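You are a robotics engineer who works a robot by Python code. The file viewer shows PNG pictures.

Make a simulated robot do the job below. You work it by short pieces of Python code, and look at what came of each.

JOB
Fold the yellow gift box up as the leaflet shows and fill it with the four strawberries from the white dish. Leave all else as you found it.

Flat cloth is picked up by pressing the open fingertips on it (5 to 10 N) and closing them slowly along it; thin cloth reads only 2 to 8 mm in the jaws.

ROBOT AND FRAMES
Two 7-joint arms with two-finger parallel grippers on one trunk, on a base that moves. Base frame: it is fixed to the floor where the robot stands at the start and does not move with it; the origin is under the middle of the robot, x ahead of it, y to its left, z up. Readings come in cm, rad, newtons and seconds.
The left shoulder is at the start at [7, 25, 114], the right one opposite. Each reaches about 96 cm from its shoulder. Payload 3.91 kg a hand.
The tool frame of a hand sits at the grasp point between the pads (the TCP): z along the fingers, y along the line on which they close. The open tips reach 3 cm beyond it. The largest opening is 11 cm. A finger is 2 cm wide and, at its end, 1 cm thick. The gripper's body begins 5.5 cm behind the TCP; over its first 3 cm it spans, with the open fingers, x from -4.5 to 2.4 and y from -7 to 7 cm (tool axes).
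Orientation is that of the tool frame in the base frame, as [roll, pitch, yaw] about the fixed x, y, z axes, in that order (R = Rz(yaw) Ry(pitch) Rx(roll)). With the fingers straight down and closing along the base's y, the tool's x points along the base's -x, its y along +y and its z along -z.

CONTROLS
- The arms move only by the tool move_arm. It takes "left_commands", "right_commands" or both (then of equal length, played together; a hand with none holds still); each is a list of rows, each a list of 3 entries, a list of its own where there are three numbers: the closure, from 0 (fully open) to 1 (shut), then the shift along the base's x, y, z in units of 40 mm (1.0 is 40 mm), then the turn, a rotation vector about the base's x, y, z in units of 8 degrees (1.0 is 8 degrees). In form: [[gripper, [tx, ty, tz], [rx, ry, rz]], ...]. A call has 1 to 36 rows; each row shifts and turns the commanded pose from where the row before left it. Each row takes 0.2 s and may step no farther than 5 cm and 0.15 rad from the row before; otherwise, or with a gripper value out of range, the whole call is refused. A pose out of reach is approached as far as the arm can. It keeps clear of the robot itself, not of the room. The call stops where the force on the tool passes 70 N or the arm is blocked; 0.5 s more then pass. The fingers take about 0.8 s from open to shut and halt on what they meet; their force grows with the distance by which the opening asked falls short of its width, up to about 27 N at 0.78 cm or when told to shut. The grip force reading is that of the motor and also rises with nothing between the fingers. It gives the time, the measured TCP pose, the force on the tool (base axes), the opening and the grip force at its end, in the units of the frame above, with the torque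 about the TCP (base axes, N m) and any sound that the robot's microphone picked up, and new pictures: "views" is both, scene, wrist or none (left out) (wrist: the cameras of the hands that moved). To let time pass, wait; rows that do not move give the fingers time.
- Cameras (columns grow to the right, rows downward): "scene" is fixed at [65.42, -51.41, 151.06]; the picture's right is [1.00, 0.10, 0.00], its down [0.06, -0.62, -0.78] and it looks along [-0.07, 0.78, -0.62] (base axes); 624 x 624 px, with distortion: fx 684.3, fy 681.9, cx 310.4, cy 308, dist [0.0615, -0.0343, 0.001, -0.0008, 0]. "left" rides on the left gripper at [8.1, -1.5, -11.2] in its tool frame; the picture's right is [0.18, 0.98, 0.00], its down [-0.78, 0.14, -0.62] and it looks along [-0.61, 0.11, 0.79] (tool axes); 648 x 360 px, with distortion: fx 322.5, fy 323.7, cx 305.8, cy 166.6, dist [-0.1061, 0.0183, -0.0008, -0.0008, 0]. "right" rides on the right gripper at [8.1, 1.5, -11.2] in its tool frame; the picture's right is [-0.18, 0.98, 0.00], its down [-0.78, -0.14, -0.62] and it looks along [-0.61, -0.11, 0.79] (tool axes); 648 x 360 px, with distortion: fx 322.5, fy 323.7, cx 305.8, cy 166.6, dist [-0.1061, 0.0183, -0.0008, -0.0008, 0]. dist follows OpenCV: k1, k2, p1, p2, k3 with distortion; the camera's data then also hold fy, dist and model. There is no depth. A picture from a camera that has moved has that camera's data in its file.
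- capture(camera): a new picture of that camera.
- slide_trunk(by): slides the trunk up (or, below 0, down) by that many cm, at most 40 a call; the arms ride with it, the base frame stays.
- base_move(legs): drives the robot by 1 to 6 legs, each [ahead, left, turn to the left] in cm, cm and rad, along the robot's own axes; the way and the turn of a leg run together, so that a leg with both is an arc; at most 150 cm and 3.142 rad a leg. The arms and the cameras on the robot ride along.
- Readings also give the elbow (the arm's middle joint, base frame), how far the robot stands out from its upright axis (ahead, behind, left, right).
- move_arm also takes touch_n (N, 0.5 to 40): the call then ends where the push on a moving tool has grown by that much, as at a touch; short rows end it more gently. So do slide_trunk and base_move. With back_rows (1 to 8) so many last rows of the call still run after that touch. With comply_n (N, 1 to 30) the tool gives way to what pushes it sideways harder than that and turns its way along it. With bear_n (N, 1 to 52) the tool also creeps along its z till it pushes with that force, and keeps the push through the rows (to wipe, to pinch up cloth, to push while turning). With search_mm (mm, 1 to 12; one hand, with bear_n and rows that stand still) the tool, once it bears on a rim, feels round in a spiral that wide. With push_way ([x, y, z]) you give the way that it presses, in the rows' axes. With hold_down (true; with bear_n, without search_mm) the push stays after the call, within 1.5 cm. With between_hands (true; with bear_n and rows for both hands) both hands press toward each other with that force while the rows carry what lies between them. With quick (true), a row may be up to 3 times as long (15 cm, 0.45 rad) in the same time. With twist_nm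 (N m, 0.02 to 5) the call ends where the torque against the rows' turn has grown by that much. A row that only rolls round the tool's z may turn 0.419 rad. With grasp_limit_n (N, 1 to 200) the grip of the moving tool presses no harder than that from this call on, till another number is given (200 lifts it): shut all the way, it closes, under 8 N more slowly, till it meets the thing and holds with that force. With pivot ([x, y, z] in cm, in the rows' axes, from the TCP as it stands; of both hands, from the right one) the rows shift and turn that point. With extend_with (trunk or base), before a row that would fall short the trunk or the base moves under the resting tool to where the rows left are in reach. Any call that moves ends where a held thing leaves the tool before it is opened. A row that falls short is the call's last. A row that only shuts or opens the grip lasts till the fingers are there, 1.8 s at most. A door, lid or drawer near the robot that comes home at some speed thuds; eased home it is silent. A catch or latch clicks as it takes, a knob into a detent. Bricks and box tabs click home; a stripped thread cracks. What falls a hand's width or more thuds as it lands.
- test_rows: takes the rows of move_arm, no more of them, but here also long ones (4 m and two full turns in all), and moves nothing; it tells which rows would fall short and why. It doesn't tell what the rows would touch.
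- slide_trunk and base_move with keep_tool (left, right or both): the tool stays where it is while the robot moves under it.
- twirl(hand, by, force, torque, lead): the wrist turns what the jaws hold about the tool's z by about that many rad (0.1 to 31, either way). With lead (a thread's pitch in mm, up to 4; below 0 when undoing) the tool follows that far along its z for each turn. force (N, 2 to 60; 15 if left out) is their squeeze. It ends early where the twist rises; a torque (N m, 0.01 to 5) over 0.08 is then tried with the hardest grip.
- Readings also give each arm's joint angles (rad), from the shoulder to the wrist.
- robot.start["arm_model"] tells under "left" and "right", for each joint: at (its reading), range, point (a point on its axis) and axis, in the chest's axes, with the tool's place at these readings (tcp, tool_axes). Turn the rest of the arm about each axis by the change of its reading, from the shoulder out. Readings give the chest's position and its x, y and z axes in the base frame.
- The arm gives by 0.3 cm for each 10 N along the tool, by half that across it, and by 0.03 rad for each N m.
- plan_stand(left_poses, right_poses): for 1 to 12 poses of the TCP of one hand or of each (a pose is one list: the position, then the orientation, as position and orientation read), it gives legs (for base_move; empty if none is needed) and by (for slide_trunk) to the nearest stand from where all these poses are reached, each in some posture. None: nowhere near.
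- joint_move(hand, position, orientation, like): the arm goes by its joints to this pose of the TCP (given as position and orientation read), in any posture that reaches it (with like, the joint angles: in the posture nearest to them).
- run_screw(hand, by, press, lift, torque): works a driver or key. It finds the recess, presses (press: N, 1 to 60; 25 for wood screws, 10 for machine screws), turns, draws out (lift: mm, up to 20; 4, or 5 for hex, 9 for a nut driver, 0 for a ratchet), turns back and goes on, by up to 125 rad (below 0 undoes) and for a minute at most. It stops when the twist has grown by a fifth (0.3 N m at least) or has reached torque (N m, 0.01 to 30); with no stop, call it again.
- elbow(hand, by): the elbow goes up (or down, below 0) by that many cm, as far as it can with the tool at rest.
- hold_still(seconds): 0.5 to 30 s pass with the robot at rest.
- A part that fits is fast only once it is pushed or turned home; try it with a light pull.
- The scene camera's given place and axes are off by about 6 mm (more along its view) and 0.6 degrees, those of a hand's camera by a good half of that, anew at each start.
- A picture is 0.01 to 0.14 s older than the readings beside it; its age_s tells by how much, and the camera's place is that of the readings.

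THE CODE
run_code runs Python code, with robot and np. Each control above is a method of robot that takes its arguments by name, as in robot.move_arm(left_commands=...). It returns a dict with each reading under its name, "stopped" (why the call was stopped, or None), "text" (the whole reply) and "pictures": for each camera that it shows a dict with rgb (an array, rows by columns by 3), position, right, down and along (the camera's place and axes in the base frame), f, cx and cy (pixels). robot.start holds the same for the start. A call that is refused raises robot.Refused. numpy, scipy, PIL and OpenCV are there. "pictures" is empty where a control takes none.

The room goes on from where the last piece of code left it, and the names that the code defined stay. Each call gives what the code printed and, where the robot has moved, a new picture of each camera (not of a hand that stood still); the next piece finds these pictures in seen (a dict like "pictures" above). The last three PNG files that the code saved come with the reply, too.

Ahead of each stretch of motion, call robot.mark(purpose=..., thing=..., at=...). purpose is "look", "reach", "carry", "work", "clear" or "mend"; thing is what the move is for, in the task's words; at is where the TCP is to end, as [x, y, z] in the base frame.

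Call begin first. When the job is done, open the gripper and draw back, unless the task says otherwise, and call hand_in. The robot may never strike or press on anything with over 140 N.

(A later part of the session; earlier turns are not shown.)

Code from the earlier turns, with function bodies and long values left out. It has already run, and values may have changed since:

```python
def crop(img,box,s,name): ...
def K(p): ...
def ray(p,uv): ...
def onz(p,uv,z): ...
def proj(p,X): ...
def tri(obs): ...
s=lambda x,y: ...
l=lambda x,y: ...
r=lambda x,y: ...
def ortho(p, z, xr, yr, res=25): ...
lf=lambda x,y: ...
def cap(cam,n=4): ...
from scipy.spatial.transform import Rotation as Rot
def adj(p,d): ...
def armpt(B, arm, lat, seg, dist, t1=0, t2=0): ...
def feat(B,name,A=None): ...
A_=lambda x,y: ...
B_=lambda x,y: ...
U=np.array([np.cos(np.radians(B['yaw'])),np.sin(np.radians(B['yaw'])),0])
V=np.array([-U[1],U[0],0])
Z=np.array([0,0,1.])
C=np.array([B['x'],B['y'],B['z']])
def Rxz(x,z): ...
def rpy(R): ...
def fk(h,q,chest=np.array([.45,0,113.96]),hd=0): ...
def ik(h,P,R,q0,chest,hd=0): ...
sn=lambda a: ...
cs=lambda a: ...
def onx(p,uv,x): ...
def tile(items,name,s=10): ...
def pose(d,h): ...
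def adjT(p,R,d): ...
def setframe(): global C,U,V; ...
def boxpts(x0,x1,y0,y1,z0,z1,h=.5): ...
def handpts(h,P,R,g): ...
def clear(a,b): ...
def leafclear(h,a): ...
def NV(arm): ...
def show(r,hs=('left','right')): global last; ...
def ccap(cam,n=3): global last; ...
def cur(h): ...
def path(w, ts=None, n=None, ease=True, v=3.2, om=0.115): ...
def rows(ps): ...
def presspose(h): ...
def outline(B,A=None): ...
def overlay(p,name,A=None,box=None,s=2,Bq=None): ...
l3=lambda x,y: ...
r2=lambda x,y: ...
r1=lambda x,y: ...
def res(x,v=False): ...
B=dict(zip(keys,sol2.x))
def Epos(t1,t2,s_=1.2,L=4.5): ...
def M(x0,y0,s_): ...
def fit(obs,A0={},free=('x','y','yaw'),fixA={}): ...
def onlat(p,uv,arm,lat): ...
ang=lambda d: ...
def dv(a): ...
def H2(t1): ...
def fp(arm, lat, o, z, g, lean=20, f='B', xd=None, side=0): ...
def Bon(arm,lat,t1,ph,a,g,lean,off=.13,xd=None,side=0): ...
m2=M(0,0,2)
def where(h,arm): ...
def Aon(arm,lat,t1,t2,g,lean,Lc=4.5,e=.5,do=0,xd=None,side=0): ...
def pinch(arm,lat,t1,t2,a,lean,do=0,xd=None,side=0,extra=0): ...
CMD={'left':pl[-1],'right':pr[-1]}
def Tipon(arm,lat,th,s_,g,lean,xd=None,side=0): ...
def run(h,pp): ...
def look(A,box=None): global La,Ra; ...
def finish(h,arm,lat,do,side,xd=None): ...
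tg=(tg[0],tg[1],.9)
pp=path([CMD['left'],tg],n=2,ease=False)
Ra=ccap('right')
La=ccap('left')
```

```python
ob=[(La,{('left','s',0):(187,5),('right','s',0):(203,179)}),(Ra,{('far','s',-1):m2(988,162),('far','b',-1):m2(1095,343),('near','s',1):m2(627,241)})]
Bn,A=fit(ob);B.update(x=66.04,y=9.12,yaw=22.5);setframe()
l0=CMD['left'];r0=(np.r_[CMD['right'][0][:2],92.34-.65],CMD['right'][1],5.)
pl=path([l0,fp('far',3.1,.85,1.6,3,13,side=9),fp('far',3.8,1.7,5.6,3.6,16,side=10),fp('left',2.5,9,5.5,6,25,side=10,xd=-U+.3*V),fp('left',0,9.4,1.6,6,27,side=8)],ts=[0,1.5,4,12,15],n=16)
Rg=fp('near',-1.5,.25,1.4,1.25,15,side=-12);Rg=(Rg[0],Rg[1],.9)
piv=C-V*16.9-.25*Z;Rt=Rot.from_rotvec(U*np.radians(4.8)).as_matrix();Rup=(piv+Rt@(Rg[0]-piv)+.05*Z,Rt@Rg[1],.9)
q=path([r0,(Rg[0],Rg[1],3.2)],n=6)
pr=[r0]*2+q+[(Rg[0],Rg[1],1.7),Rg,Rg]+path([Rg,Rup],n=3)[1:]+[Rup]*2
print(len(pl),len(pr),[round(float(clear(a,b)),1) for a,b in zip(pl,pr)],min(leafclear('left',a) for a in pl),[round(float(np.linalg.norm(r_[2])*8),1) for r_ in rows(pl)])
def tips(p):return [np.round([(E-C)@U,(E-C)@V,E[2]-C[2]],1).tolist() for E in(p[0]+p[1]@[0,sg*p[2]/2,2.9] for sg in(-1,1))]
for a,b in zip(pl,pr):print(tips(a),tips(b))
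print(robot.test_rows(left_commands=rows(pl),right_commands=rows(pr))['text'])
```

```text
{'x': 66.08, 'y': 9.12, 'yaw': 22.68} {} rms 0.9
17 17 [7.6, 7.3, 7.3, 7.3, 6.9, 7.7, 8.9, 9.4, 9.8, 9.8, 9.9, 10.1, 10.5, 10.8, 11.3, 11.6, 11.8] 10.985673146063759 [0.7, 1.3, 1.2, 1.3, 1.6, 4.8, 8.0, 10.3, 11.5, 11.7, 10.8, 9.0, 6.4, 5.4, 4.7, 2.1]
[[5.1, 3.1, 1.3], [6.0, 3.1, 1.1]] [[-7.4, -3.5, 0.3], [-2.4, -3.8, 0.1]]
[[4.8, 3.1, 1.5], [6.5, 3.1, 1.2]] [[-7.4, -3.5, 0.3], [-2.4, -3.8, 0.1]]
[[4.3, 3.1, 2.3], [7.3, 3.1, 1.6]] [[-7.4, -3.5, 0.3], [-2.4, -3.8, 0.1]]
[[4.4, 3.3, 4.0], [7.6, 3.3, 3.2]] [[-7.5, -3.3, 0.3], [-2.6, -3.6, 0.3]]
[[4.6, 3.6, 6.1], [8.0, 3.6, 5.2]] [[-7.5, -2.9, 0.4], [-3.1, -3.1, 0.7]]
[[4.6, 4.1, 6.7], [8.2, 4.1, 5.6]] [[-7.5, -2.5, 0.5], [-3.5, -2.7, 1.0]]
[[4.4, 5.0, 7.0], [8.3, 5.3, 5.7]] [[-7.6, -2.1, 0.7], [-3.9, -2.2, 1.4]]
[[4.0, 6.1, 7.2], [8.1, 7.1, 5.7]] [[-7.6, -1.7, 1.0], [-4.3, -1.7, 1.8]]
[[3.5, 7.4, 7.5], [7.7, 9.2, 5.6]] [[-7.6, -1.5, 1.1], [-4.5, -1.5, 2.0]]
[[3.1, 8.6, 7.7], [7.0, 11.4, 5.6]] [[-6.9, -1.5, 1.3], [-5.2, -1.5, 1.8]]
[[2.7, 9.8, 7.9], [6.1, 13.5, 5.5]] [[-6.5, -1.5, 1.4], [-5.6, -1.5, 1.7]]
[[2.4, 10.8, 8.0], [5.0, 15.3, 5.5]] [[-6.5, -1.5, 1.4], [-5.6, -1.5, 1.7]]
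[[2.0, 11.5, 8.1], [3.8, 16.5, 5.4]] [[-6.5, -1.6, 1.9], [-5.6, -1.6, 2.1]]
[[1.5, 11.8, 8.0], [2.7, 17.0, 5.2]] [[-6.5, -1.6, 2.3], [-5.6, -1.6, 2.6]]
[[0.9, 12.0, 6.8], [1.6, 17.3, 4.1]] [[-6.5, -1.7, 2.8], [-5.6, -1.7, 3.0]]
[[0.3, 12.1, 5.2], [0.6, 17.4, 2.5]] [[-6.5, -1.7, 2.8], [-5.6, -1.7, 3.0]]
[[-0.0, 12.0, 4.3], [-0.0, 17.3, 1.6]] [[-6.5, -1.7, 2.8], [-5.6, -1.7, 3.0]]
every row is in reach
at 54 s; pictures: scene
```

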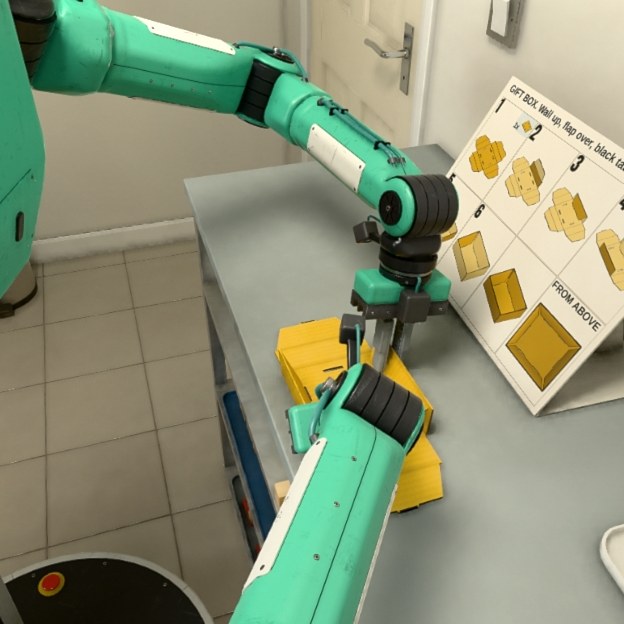

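```python
def mix(a,b,t,dP=0):
    return (a[0]*(1-t)+b[0]*t+dP,Rot.from_rotvec(t*Rot.from_matrix(b[1]@a[1].T).as_rotvec()).as_matrix()@a[1],a[2]*(1-t)+b[2]*t)
up=fp('far',3.8,1.7,5.6,3.6,16,side=10);en=fp('left',0,9.4,1.6,6,27,side=8)
pl=path([l0,fp('far',3.1,.85,1.6,3,13,side=9),up,mix(up,en,.75,2.6*Z+1.5*V),en],ts=[0,1.5,3.6,13,16],n=17)
q=path([r0,(r0[0]+1.3*Z,r0[1],5.),(Rg[0],Rg[1],3.2)],ts=[0,1.2,6.5],n=7)
pr=[r0]*2+q+[(Rg[0],Rg[1],1.7),Rg,Rg]+path([Rg,Rup],n=3)[1:]+[Rup]*2
print(len(pl),len(pr),min(clear(a,b) for a,b in zip(pl,pr)),[round(float(np.linalg.norm(r_[2])*8),1) for r_ in rows(pl)+rows(pr)])
t=robot.test_rows(left_commands=rows(pl),right_commands=rows(pr))['text'];print(t)
if 'every' in t and max(np.linalg.norm(r_[2])*8 for r_ in rows(pl)+rows(pr))<8.55:
    robot.mark(purpose='reach',thing='left flap of the yellow gift box',at=list(pl[-1][0]))
    show(robot.move_arm(left_commands=rows(pl),right_commands=rows(pr)));where('left','left');where('right','near');CMD={'left':pl[-1],'right':pr[-1]};print(pl[-1][0],pr[-1][0])
    AA={'near':(87,160),'far':(87,160)};look(AA);Sa=ccap('scene');overlay(Sa,'c.png',AA,(240,250,540,530),4)
```

```text
18 18 7.252979900214436 [0.7, 1.4, 1.5, 1.5, 1.9, 3.8, 5.6, 7.1, 8.1, 8.7, 8.9, 8.7, 8.0, 7.1, 7.1, 7.1, 3.6, 0.0, 0.0, 0.0, 0.2, 2.7, 5.5, 8.0, 10.2, 5.8, 0.0, 0.0, 0.0, 1.6, 1.6, 1.6, 0.0, 0.0]
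every row is in reach
at 54 s; pictures: scene
```

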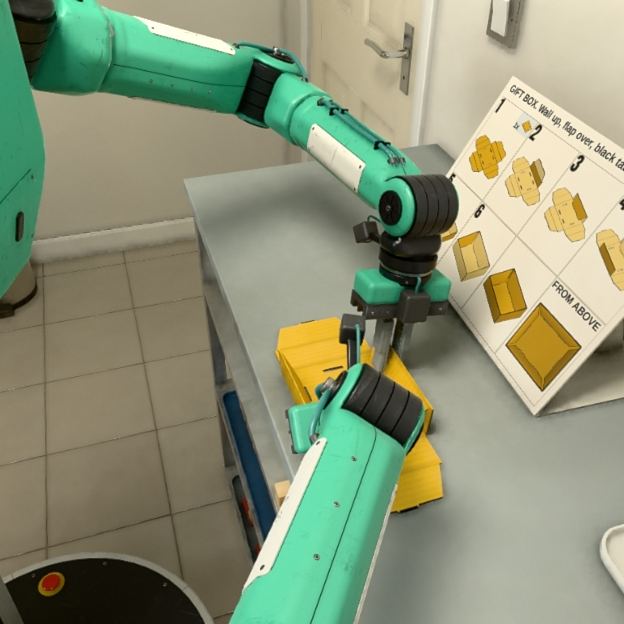

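```python
pl=path([l0,fp('far',3.1,.85,1.6,3,13,side=9),up,mix(up,en,.12,.9*Z),mix(up,en,.75,2.6*Z+1.5*V),en],ts=[0,1.5,3.6,5.2,13,16],n=17)
Ro=(Rg[0],Rg[1],3.2);r1_=(r0[0]+1.3*Z,r0[1],5.)
q=path([r0,r1_,mix(r1_,Ro,.25),Ro],ts=[0,1.2,2.6,6.5],n=7)
pr=[r0]*2+q+[(Rg[0],Rg[1],1.7),Rg,Rg]+path([Rg,Rup],n=3)[1:]+[Rup]*2
mx=max(np.linalg.norm(r_[2])*8 for r_ in rows(pl)+rows(pr));print(mx,min(clear(a,b) for a,b in zip(pl,pr)))
if mx<8.55:
    robot.mark(purpose='reach',thing='left flap of the yellow gift box',at=list(pl[-1][0]))
    show(robot.move_arm(left_commands=rows(pl),right_commands=rows(pr)));where('left','left');where('right','near');CMD={'left':pl[-1],'right':pr[-1]};print(pl[-1][0],pr[-1][0])
    AA={'near':(87,160),'far':(87,160)};look(AA);Sa=ccap('scene');overlay(Sa,'c.png',AA,(240,250,540,530),4)
```

```text
7.522009188768485 7.252979900214436
t 58.1 stopped None
  left [60.51, 24.12, 94.9] [-2.673, -0.128, -2.811] F [0.7, -0.4, 0.6] T [0.02, -0.01, -0.04] gap 5.95 0.1
  right [60.81, 4.36, 94.61] [2.871, -0.279, 2.018] F [-0.3, -0.6, -0.1] T [-0.03, 0.01, 0.01] gap 1.33 15.7
  left joints allow a turn about the tool's z of [4.014, -1.92]
  right joints allow a turn about the tool's z of [4.014, -4.014]
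   B o 9.40 z 1.75 lat 0.21   A o 4.08 z 4.42 lat 0.23
   B o 0.15 z 2.50 lat -1.57   A o -1.14 z 2.84 lat -1.60
[60.3  24.04 94.77] [60.73  4.18 94.82]
at 58 s; pictures: scene, right, left, a.png, b.png, c.png
```

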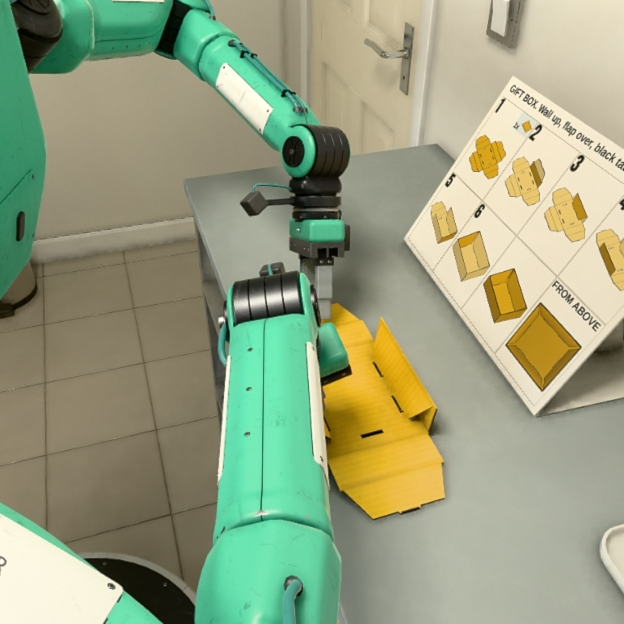

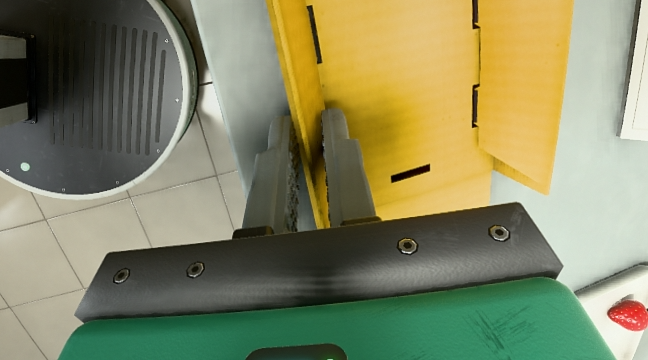

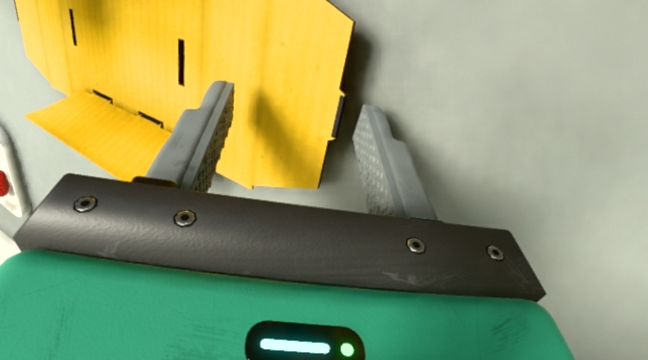

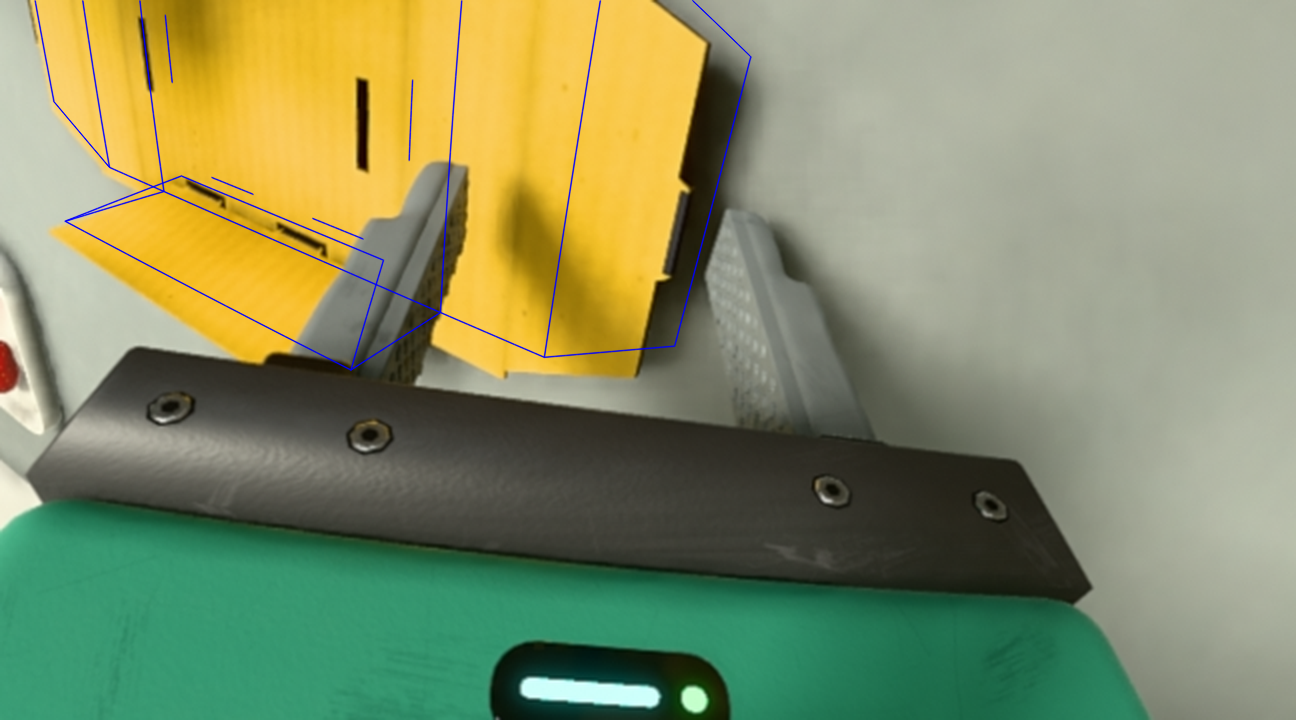

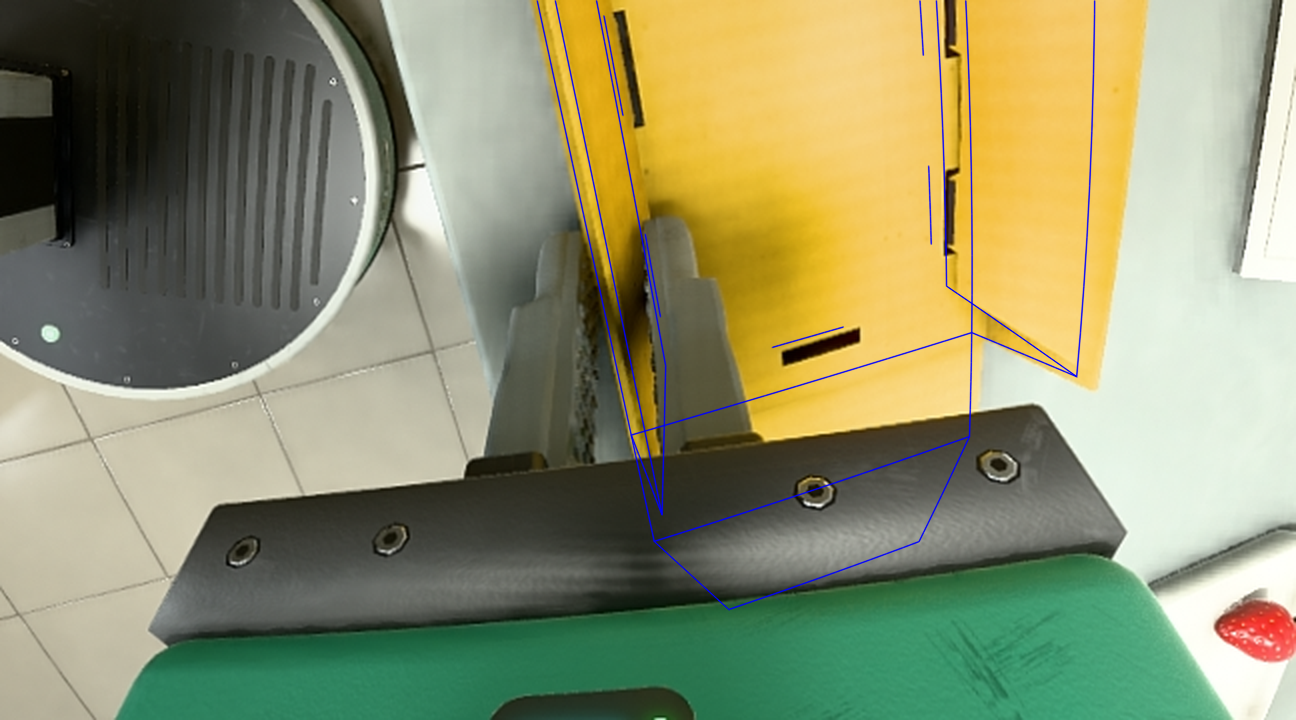

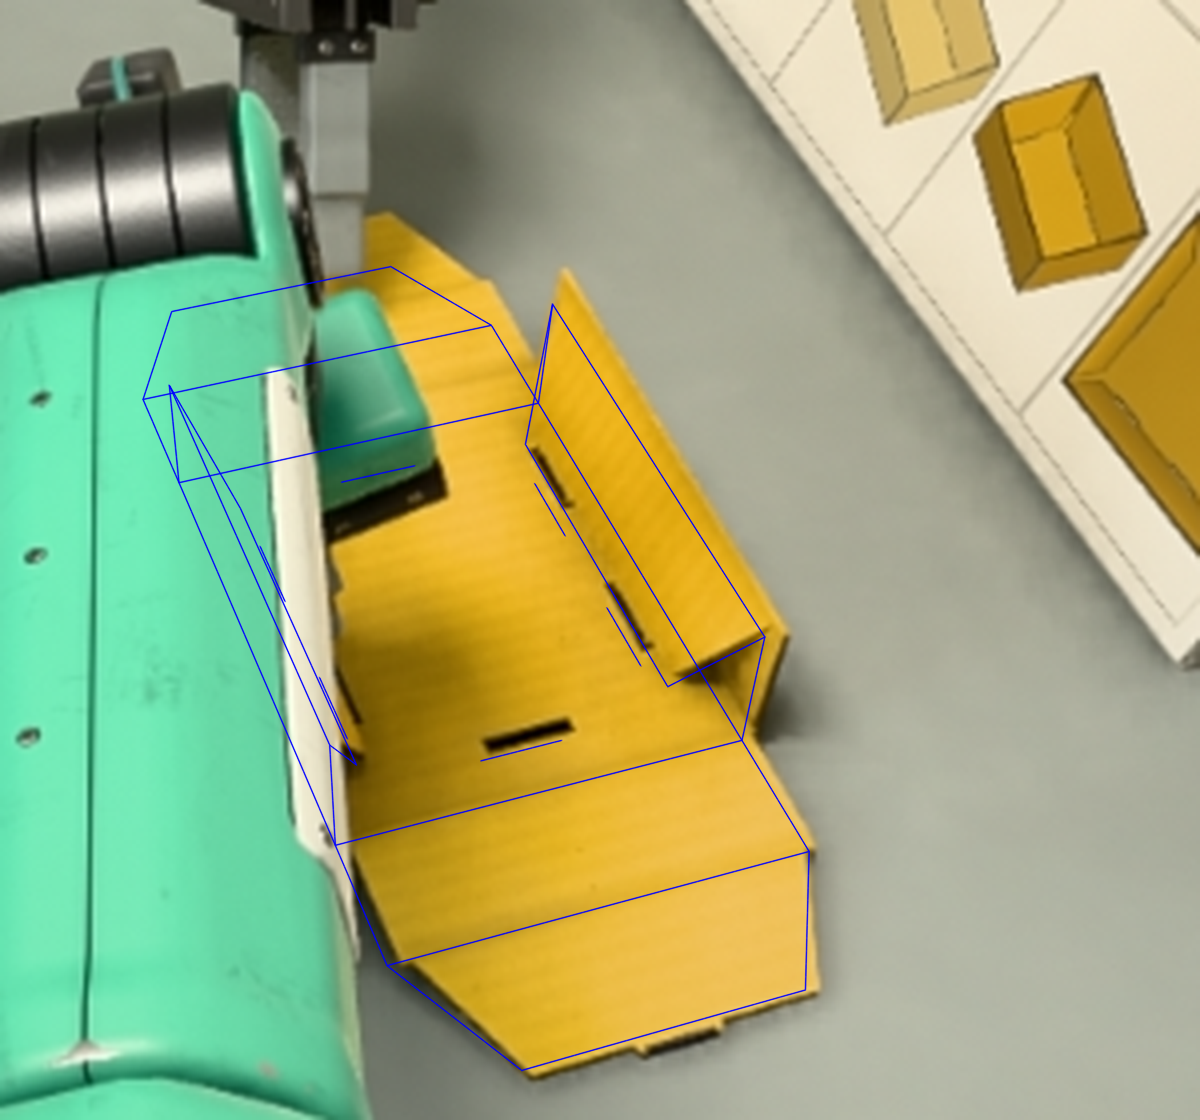

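```python
m=M(240,250,4)
def uvz(X):return np.array([(X-C)@U,(X-C)@V,X[2]-C[2]])
for ob in([(La,m2(637,376)),(Sa,m(388,212))],[(La,m2(506,378)),(Sa,m(490,280))],[(La,m2(146,54)),(Sa,m(528,735)),(Ra,m2(821,347))]):
    X,e=tri(ob);print(uvz(X),np.round(e,2))
print(onlat(La,m2(637,376),'left',4.35),onlat(La,m2(708,43),'left',-4.0),onlat(La,m2(689,192),'left',-.8),onlat(La,m2(669,275),'left',1.2),onlat(La,m2(726,209),'left',-.78))
```

```text
[ 3.9  16.4   2.69] [0.02 0.02]
[ 6.17 12.2   2.21] [0.03 0.03]
[ 0.09 -6.43  0.81] [0.08 0.02 0.09]
[8.24 1.98] [ 6.49 -3.25] [8.2  1.12] [8.41 1.86] [9.3  1.46]
at 58 s; pictures: none, as the robot has not moved
```

```python
a=cur('left');a=(a[0],a[1],6.)
tL=fp('left',0,7.62,.85,6,35,side=8)
pl=path([a,tL],n=3,ease=False)+[tL]*7
r0=cur('right');r0=(r0[0],r0[1],.9)
Rp=fp('near',-3.6,-3.8,2.2,5,-2,'A',side=-43)
ro=fp('near',-1.8,-2.5,3.2,3.8,12,'A',side=-20)
pr=[r0]*3+path([r0,ro,Rp],ts=[0,1.5,6],n=7)
Rpp=fp('near',-3.6,-3.8,.7,5,-2,'A',side=-43)
print([round(float(clear(Bon('left',0,*q,side=15),Rpp)),1) for q in[(100,100,1.4,.6,-10),(66,109,1.4,.6,-20),(48,113,1.4,.6,-24),(34,116,1.4,.6,-28)]])
robot.mark(purpose='reach',thing='left flap of the yellow gift box',at=list(tL[0]))
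show(robot.move_arm(left_commands=rows(pl),right_commands=rows(pr)));where('left','left');where('right','near');CMD={'left':pl[-1],'right':pr[-1]};print(pl[-1][0],pr[-1][0])
```

```text
[4.2, 4.4, 4.8, 3.7]
t 60.6 stopped None
  left [60.58, 22.86, 94.21] [-2.524, -0.119, -2.829] F [0.3, -0.4, -0.3] T [0.01, 0.03, -0.04] gap 5.96 0.1
  right [63.48, 2.01, 93.6] [-3.09, -0.753, 1.928] F [-0.5, -0.2, -0.1] T [-0.02, -0.02, 0.04] gap 4.97 0.1
  left joints allow a turn about the tool's z of [3.84, -1.92]
  right joints allow a turn about the tool's z of [3.84, -2.094]
   B o 7.62 z 0.90 lat -0.21   A o 2.74 z 4.33 lat -0.19
   B o 1.23 z 2.33 lat -3.60   A o -3.73 z 2.14 lat -3.61
[60.76 22.91 94.17] [63.52  2.04 93.66]
at 61 s; pictures: scene, right, left
```

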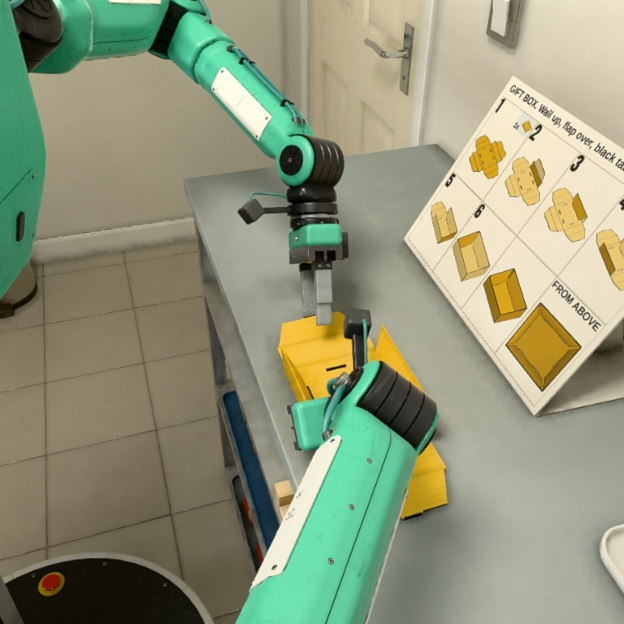

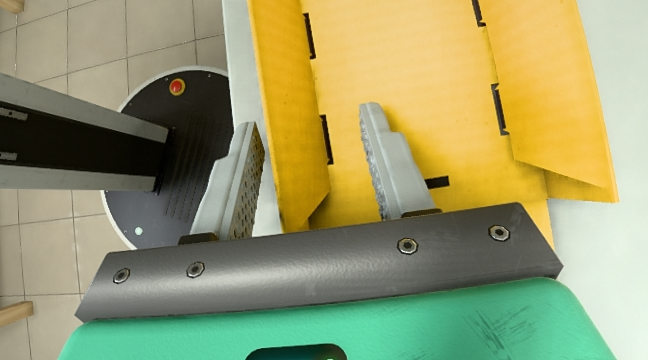

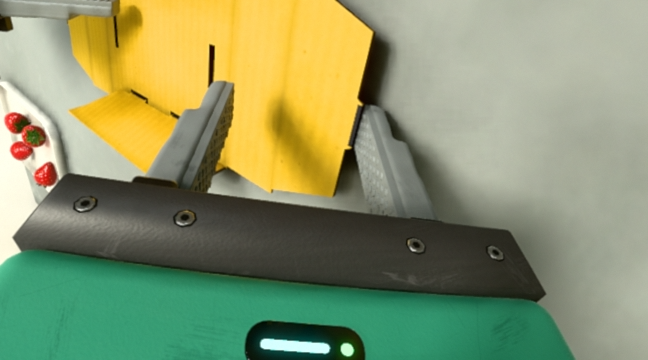

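```python
La=ccap('left');Sa=ccap('scene');crop(La['rgb'],(180,10,450,210),5,'a.png');overlay(Sa,'c.png',AA,(240,250,540,530),4)
```

```text
at 61 s; pictures: a.png, c.png
```

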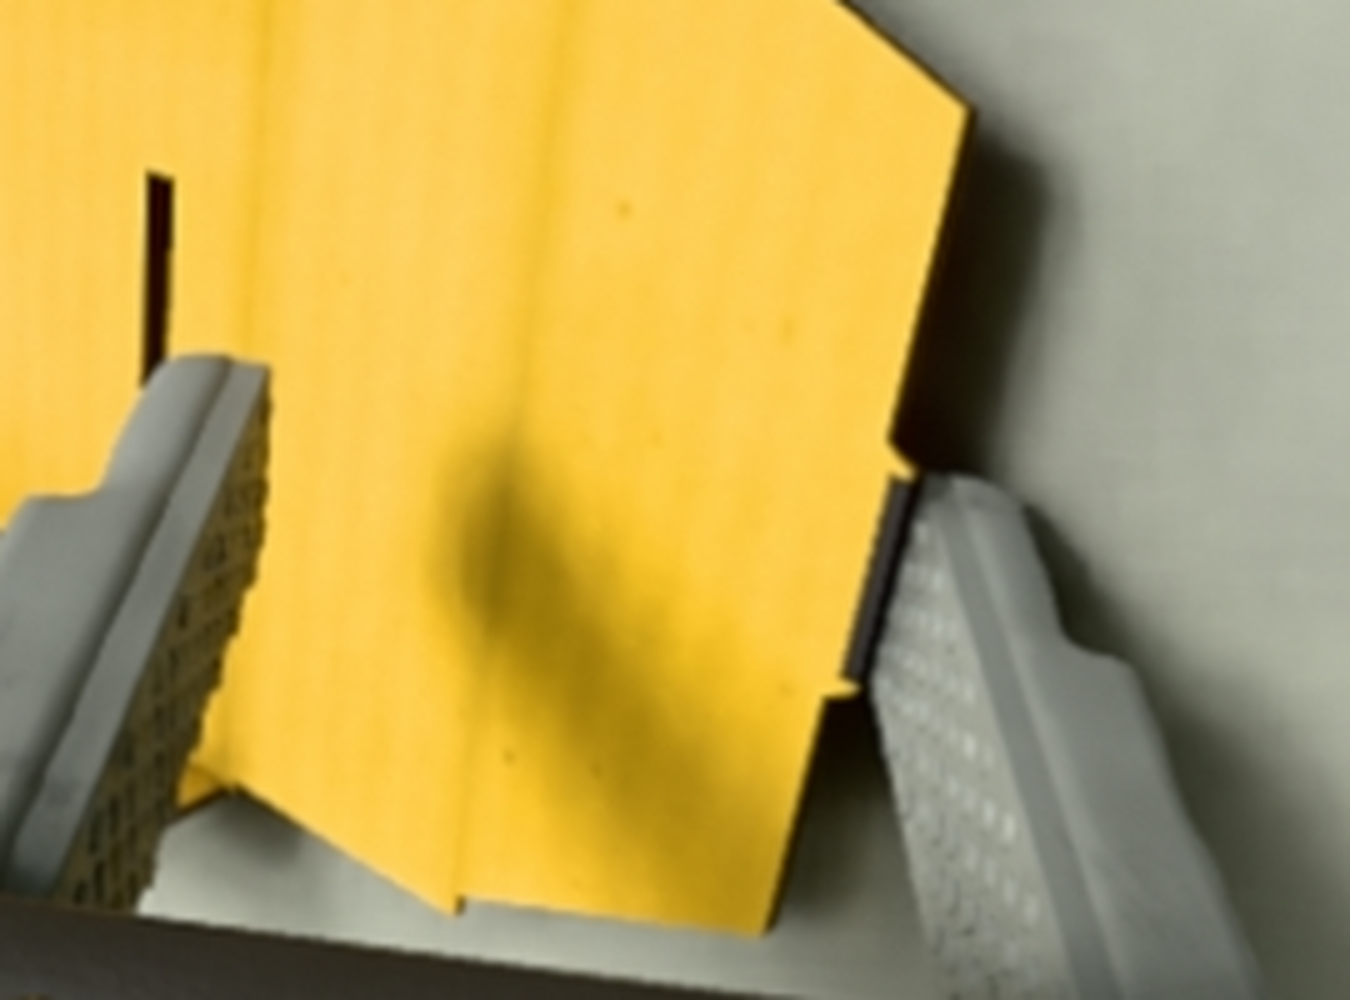

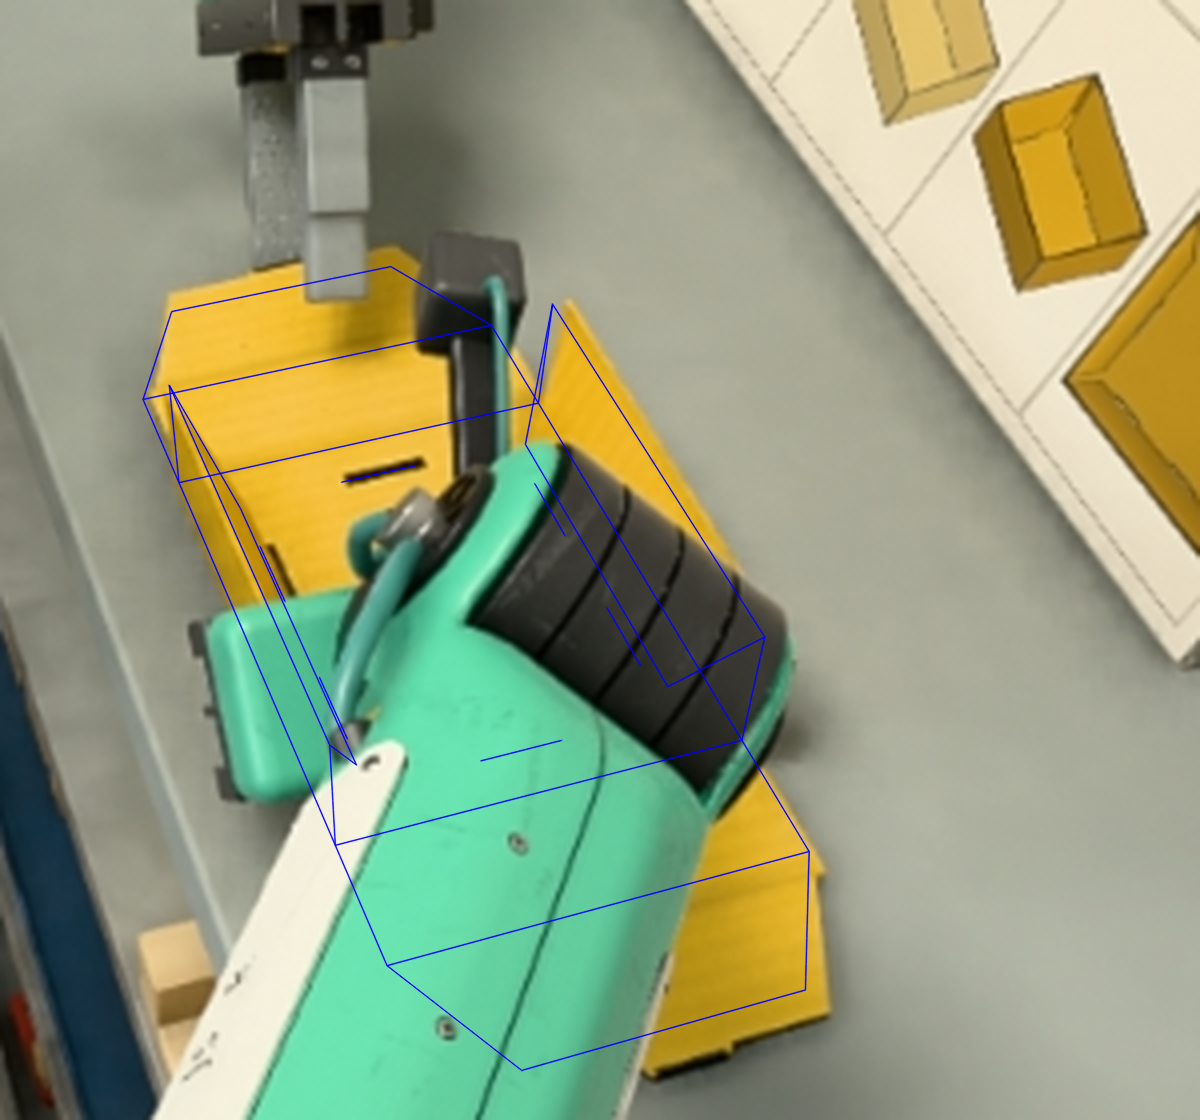

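```python
a_=M(180,10,5)
for ob in([(La,a_(765,935)),(Sa,m(396,245))],[(La,a_(968,108)),(Sa,m(169,293))],[(La,(116,31)),(Ra,m2(821,347))]):
    X,e=tri(ob);print(uvz(X),np.round(e,2))
print(uvz(onz(Sa,m(830,1013),C[2])))
P,R,g=cur('left');o,d=ray(La,a_(893,580));w_=R[:,1];X=o+d*((P+w_*g/2-o)@w_)/(d@w_);print(R.T@(X-P),uvz(X))
```

```text
[ 3.98 15.65  1.74] [0.01 0.01]
[-4.42 15.55  1.74] [0.09 0.09]
[ 0.06 -6.38  0.79] [0.05 0.05]
[  4.45 -17.41   0.  ]
[-0.15  2.98  2.53] [-0.01 15.77  1.18]
at 61 s; pictures: none, as the robot has not moved
```

```python
sft=lambda p,d:(p[0]+d,p[1],p[2])
pl=[sft(CMD['left'],-V*t) for t in(0,0,0,.15,.32)];pr=[sft(CMD['right'],-Z*t) for t in(0,.5,.95,1.3,1.7)]
robot.mark(purpose='work',thing='yellow gift box',at=list(pr[-1][0]))
show(robot.move_arm(left_commands=rows(pl),right_commands=rows(pr)));CMD={'left':pl[-1],'right':pr[-1]}
c=1-5/11
show(robot.move_arm(right_commands=[[c,[0,0,0],[0,0,0]]]*2,bear_n=20,push_way=[0,0,-1],hold_down=True));where('left','left');where('right','near')
B['x']+=-.65*V[0];B['y']+=-.65*V[1];B['yaw']=23.2;setframe();AA['left']=(9,3)
look(AA);Sa=ccap('scene');overlay(Sa,'c.png',AA,(240,250,540,530),4)
```

```text
t 61.6 stopped None
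  left [60.67, 22.7, 94.19] [-2.526, -0.117, -2.83] F [-0.8, 1.7, -0.7] T [0.09, 0.01, 0.02] gap 5.99 0.7
  right [63.49, 1.89, 92.24] [-3.099, -0.754, 1.932] F [0.1, -1.2, 5.2] T [0.11, -0.16, -0.04] gap 4.97 0.1
  left joints allow a turn about the tool's z of [3.84, -1.92]
  right joints allow a turn about the tool's z of [3.84, -2.094]
t 62.3 stopped None
  left [60.65, 22.67, 94.15] [-2.526, -0.113, -2.828] F [0.1, 2.6, 0.7] T [0.06, -0.02, 0.0] gap 5.99 0.7
  right [63.57, 1.91, 92.12] [-3.111, -0.758, 1.942] F [-1.1, -2.6, 17.2] T [0.33, -0.32, -0.03] gap 4.9 0.0
  left_mean force [-0.08, 2.66, -0.48]
  right_mean force [-1.11, -2.66, 14.01]
  right_still pressing with 20
  right joints allow a turn about the tool's z of [3.84, -2.094]
   B o 7.44 z 0.83 lat -0.19   A o 2.53 z 4.27 lat -0.19
   B o 1.12 z 0.82 lat -3.72   A o -3.78 z 0.71 lat -3.72
at 62 s; pictures: scene, right, a.png, b.png, c.png
```

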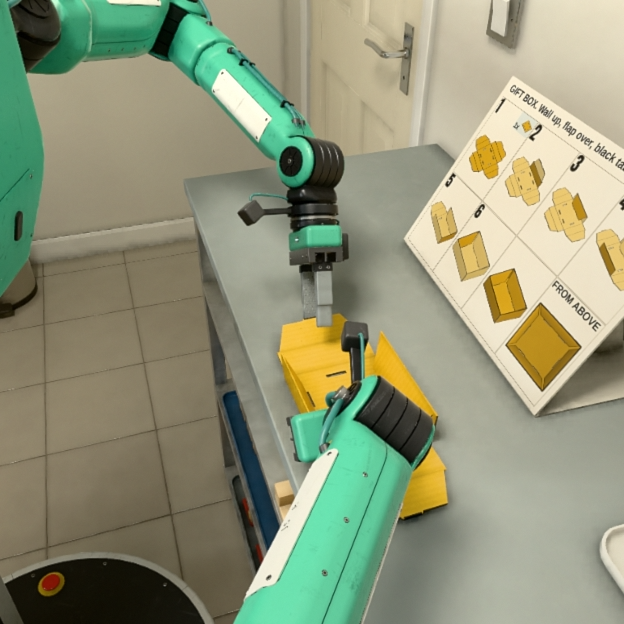

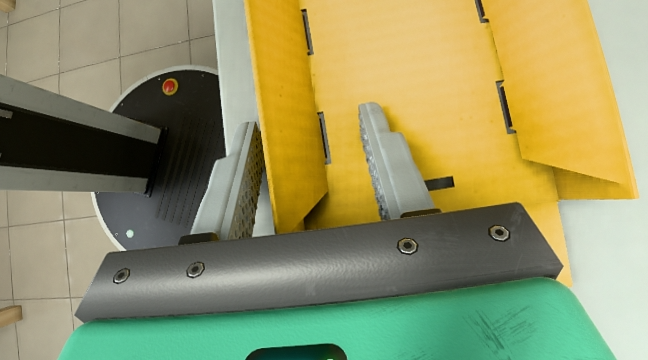

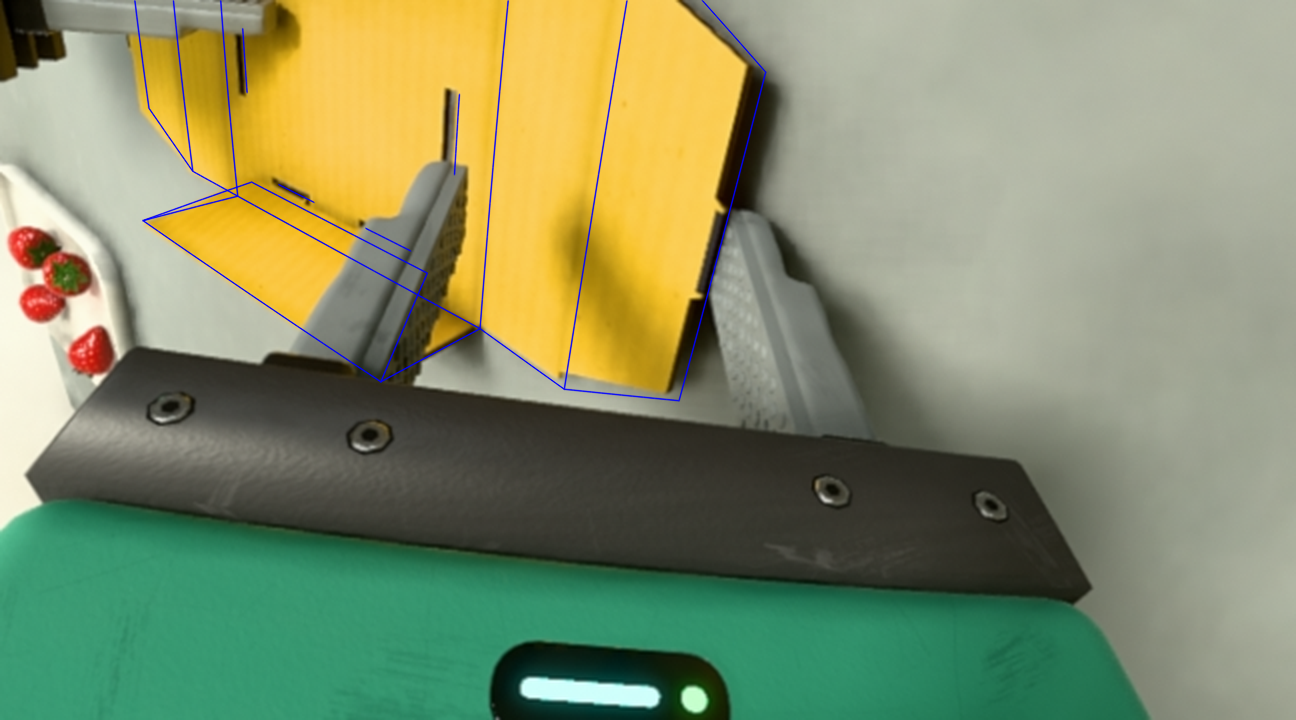

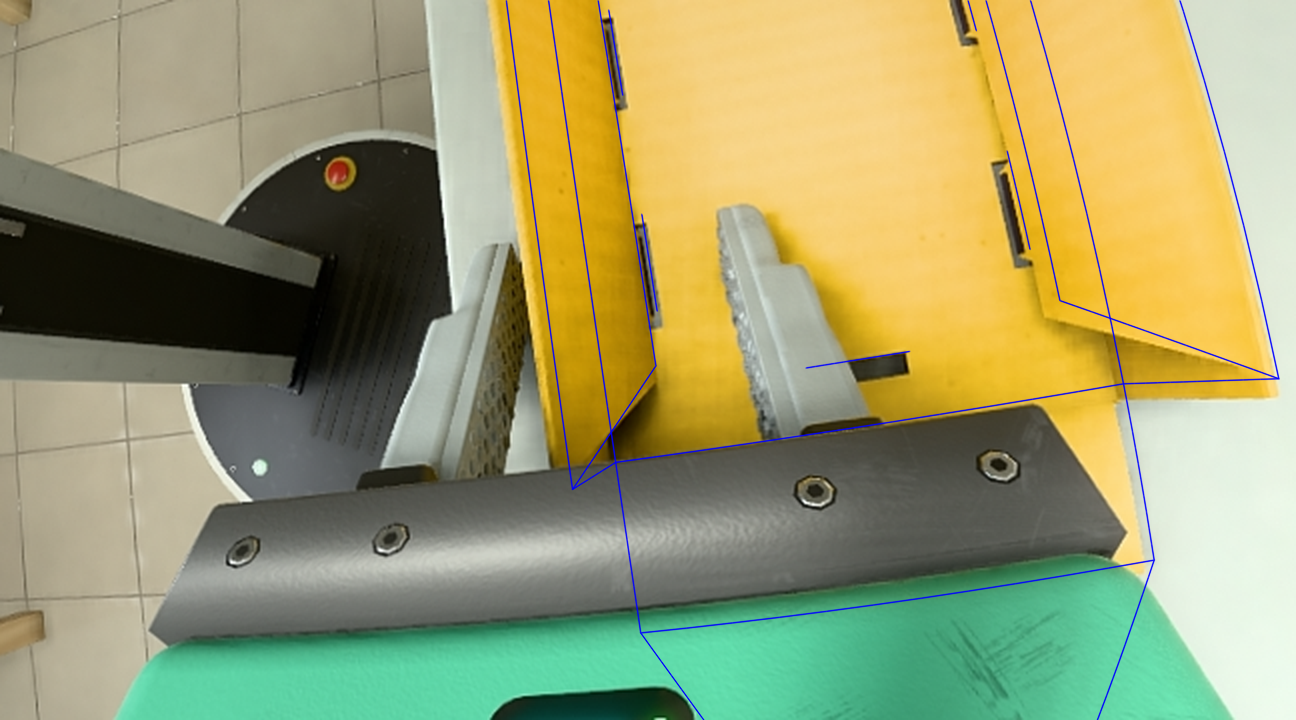

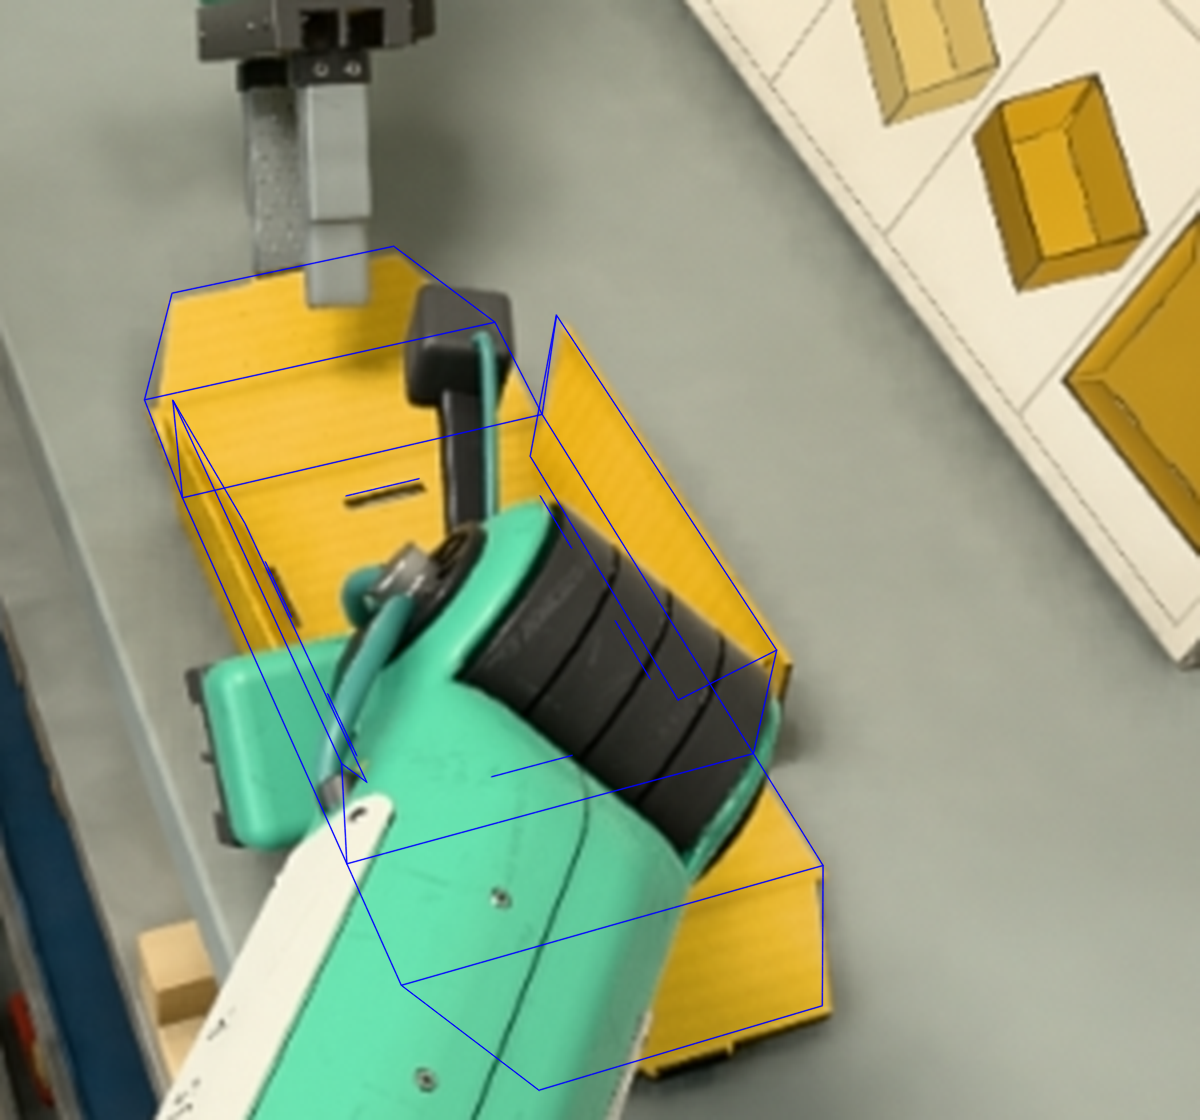

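```python
ob=[(La,{('left','f',-1):m2(668,392),('left','f',1):m2(747,66),('left','b',-1):m2(475,324)}),(Ra,{('far','s',-1):m2(1014,213),('far','b',-1):m2(1115,401)}),(Sa,{('right','f',1):m(831,1012),('left','f',1):m(171,296),('left','f',-1):m(396,250),('left','s',0):m(385,495)})]
Bn,A=fit(ob,{'left':(9,3)});B.update(Bn);setframe();where('left','left')
w=[CMD['left'],Tipon('left',0,22,.85,6,35,side=9),Tipon('left',0,37,1.5,6,32,side=11),Tipon('left',0,54,2.0,6,25,side=13),Bon('left',0,71,73,2.6,4.6,16,side=15),Bon('left',0,87,89,2.8,3.3,4,side=15),Bon('left',0,101,103,2.9,2.2,-8,side=15)]
pp=path(w,ts=[0,2,3.8,5.6,7.4,9.3,11.3],n=13)
print(min(clear(p,cur('right')) for p in pp))
robot.mark(purpose='work',thing='left wall of the yellow gift box',at=list(pp[-1][0]))
run('left',pp);where('left','left');AA['left']=(101,2);look(AA)
```

```text
{'x': 66.27, 'y': 8.18, 'yaw': 22.91} {'left': array([ 4.2, 13.9])} rms 0.96
   B o 8.39 z 0.83 lat 0.07   A o 3.49 z 4.27 lat 0.04
2.8708620529164963
t 66.3 stopped None
  left [64.69, 13.12, 98.86] [3.001, -0.257, -2.703] F [-0.3, 0.0, 0.4] T [0.07, 0.01, 0.01] gap 2.15 0.1
  right [63.59, 1.9, 92.1] [-3.115, -0.764, 1.948] F [-2.1, -2.6, 20.4] T [0.36, -0.32, 0.01] gap 4.88 0.1
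  right_still pressing with 20
  left joints allow a turn about the tool's z of [4.538, -1.396]
   B o -1.34 z 6.98 lat -0.28   A o -3.47 z 6.69 lat -0.27
at 66 s; pictures: scene, left, a.png, b.png
```

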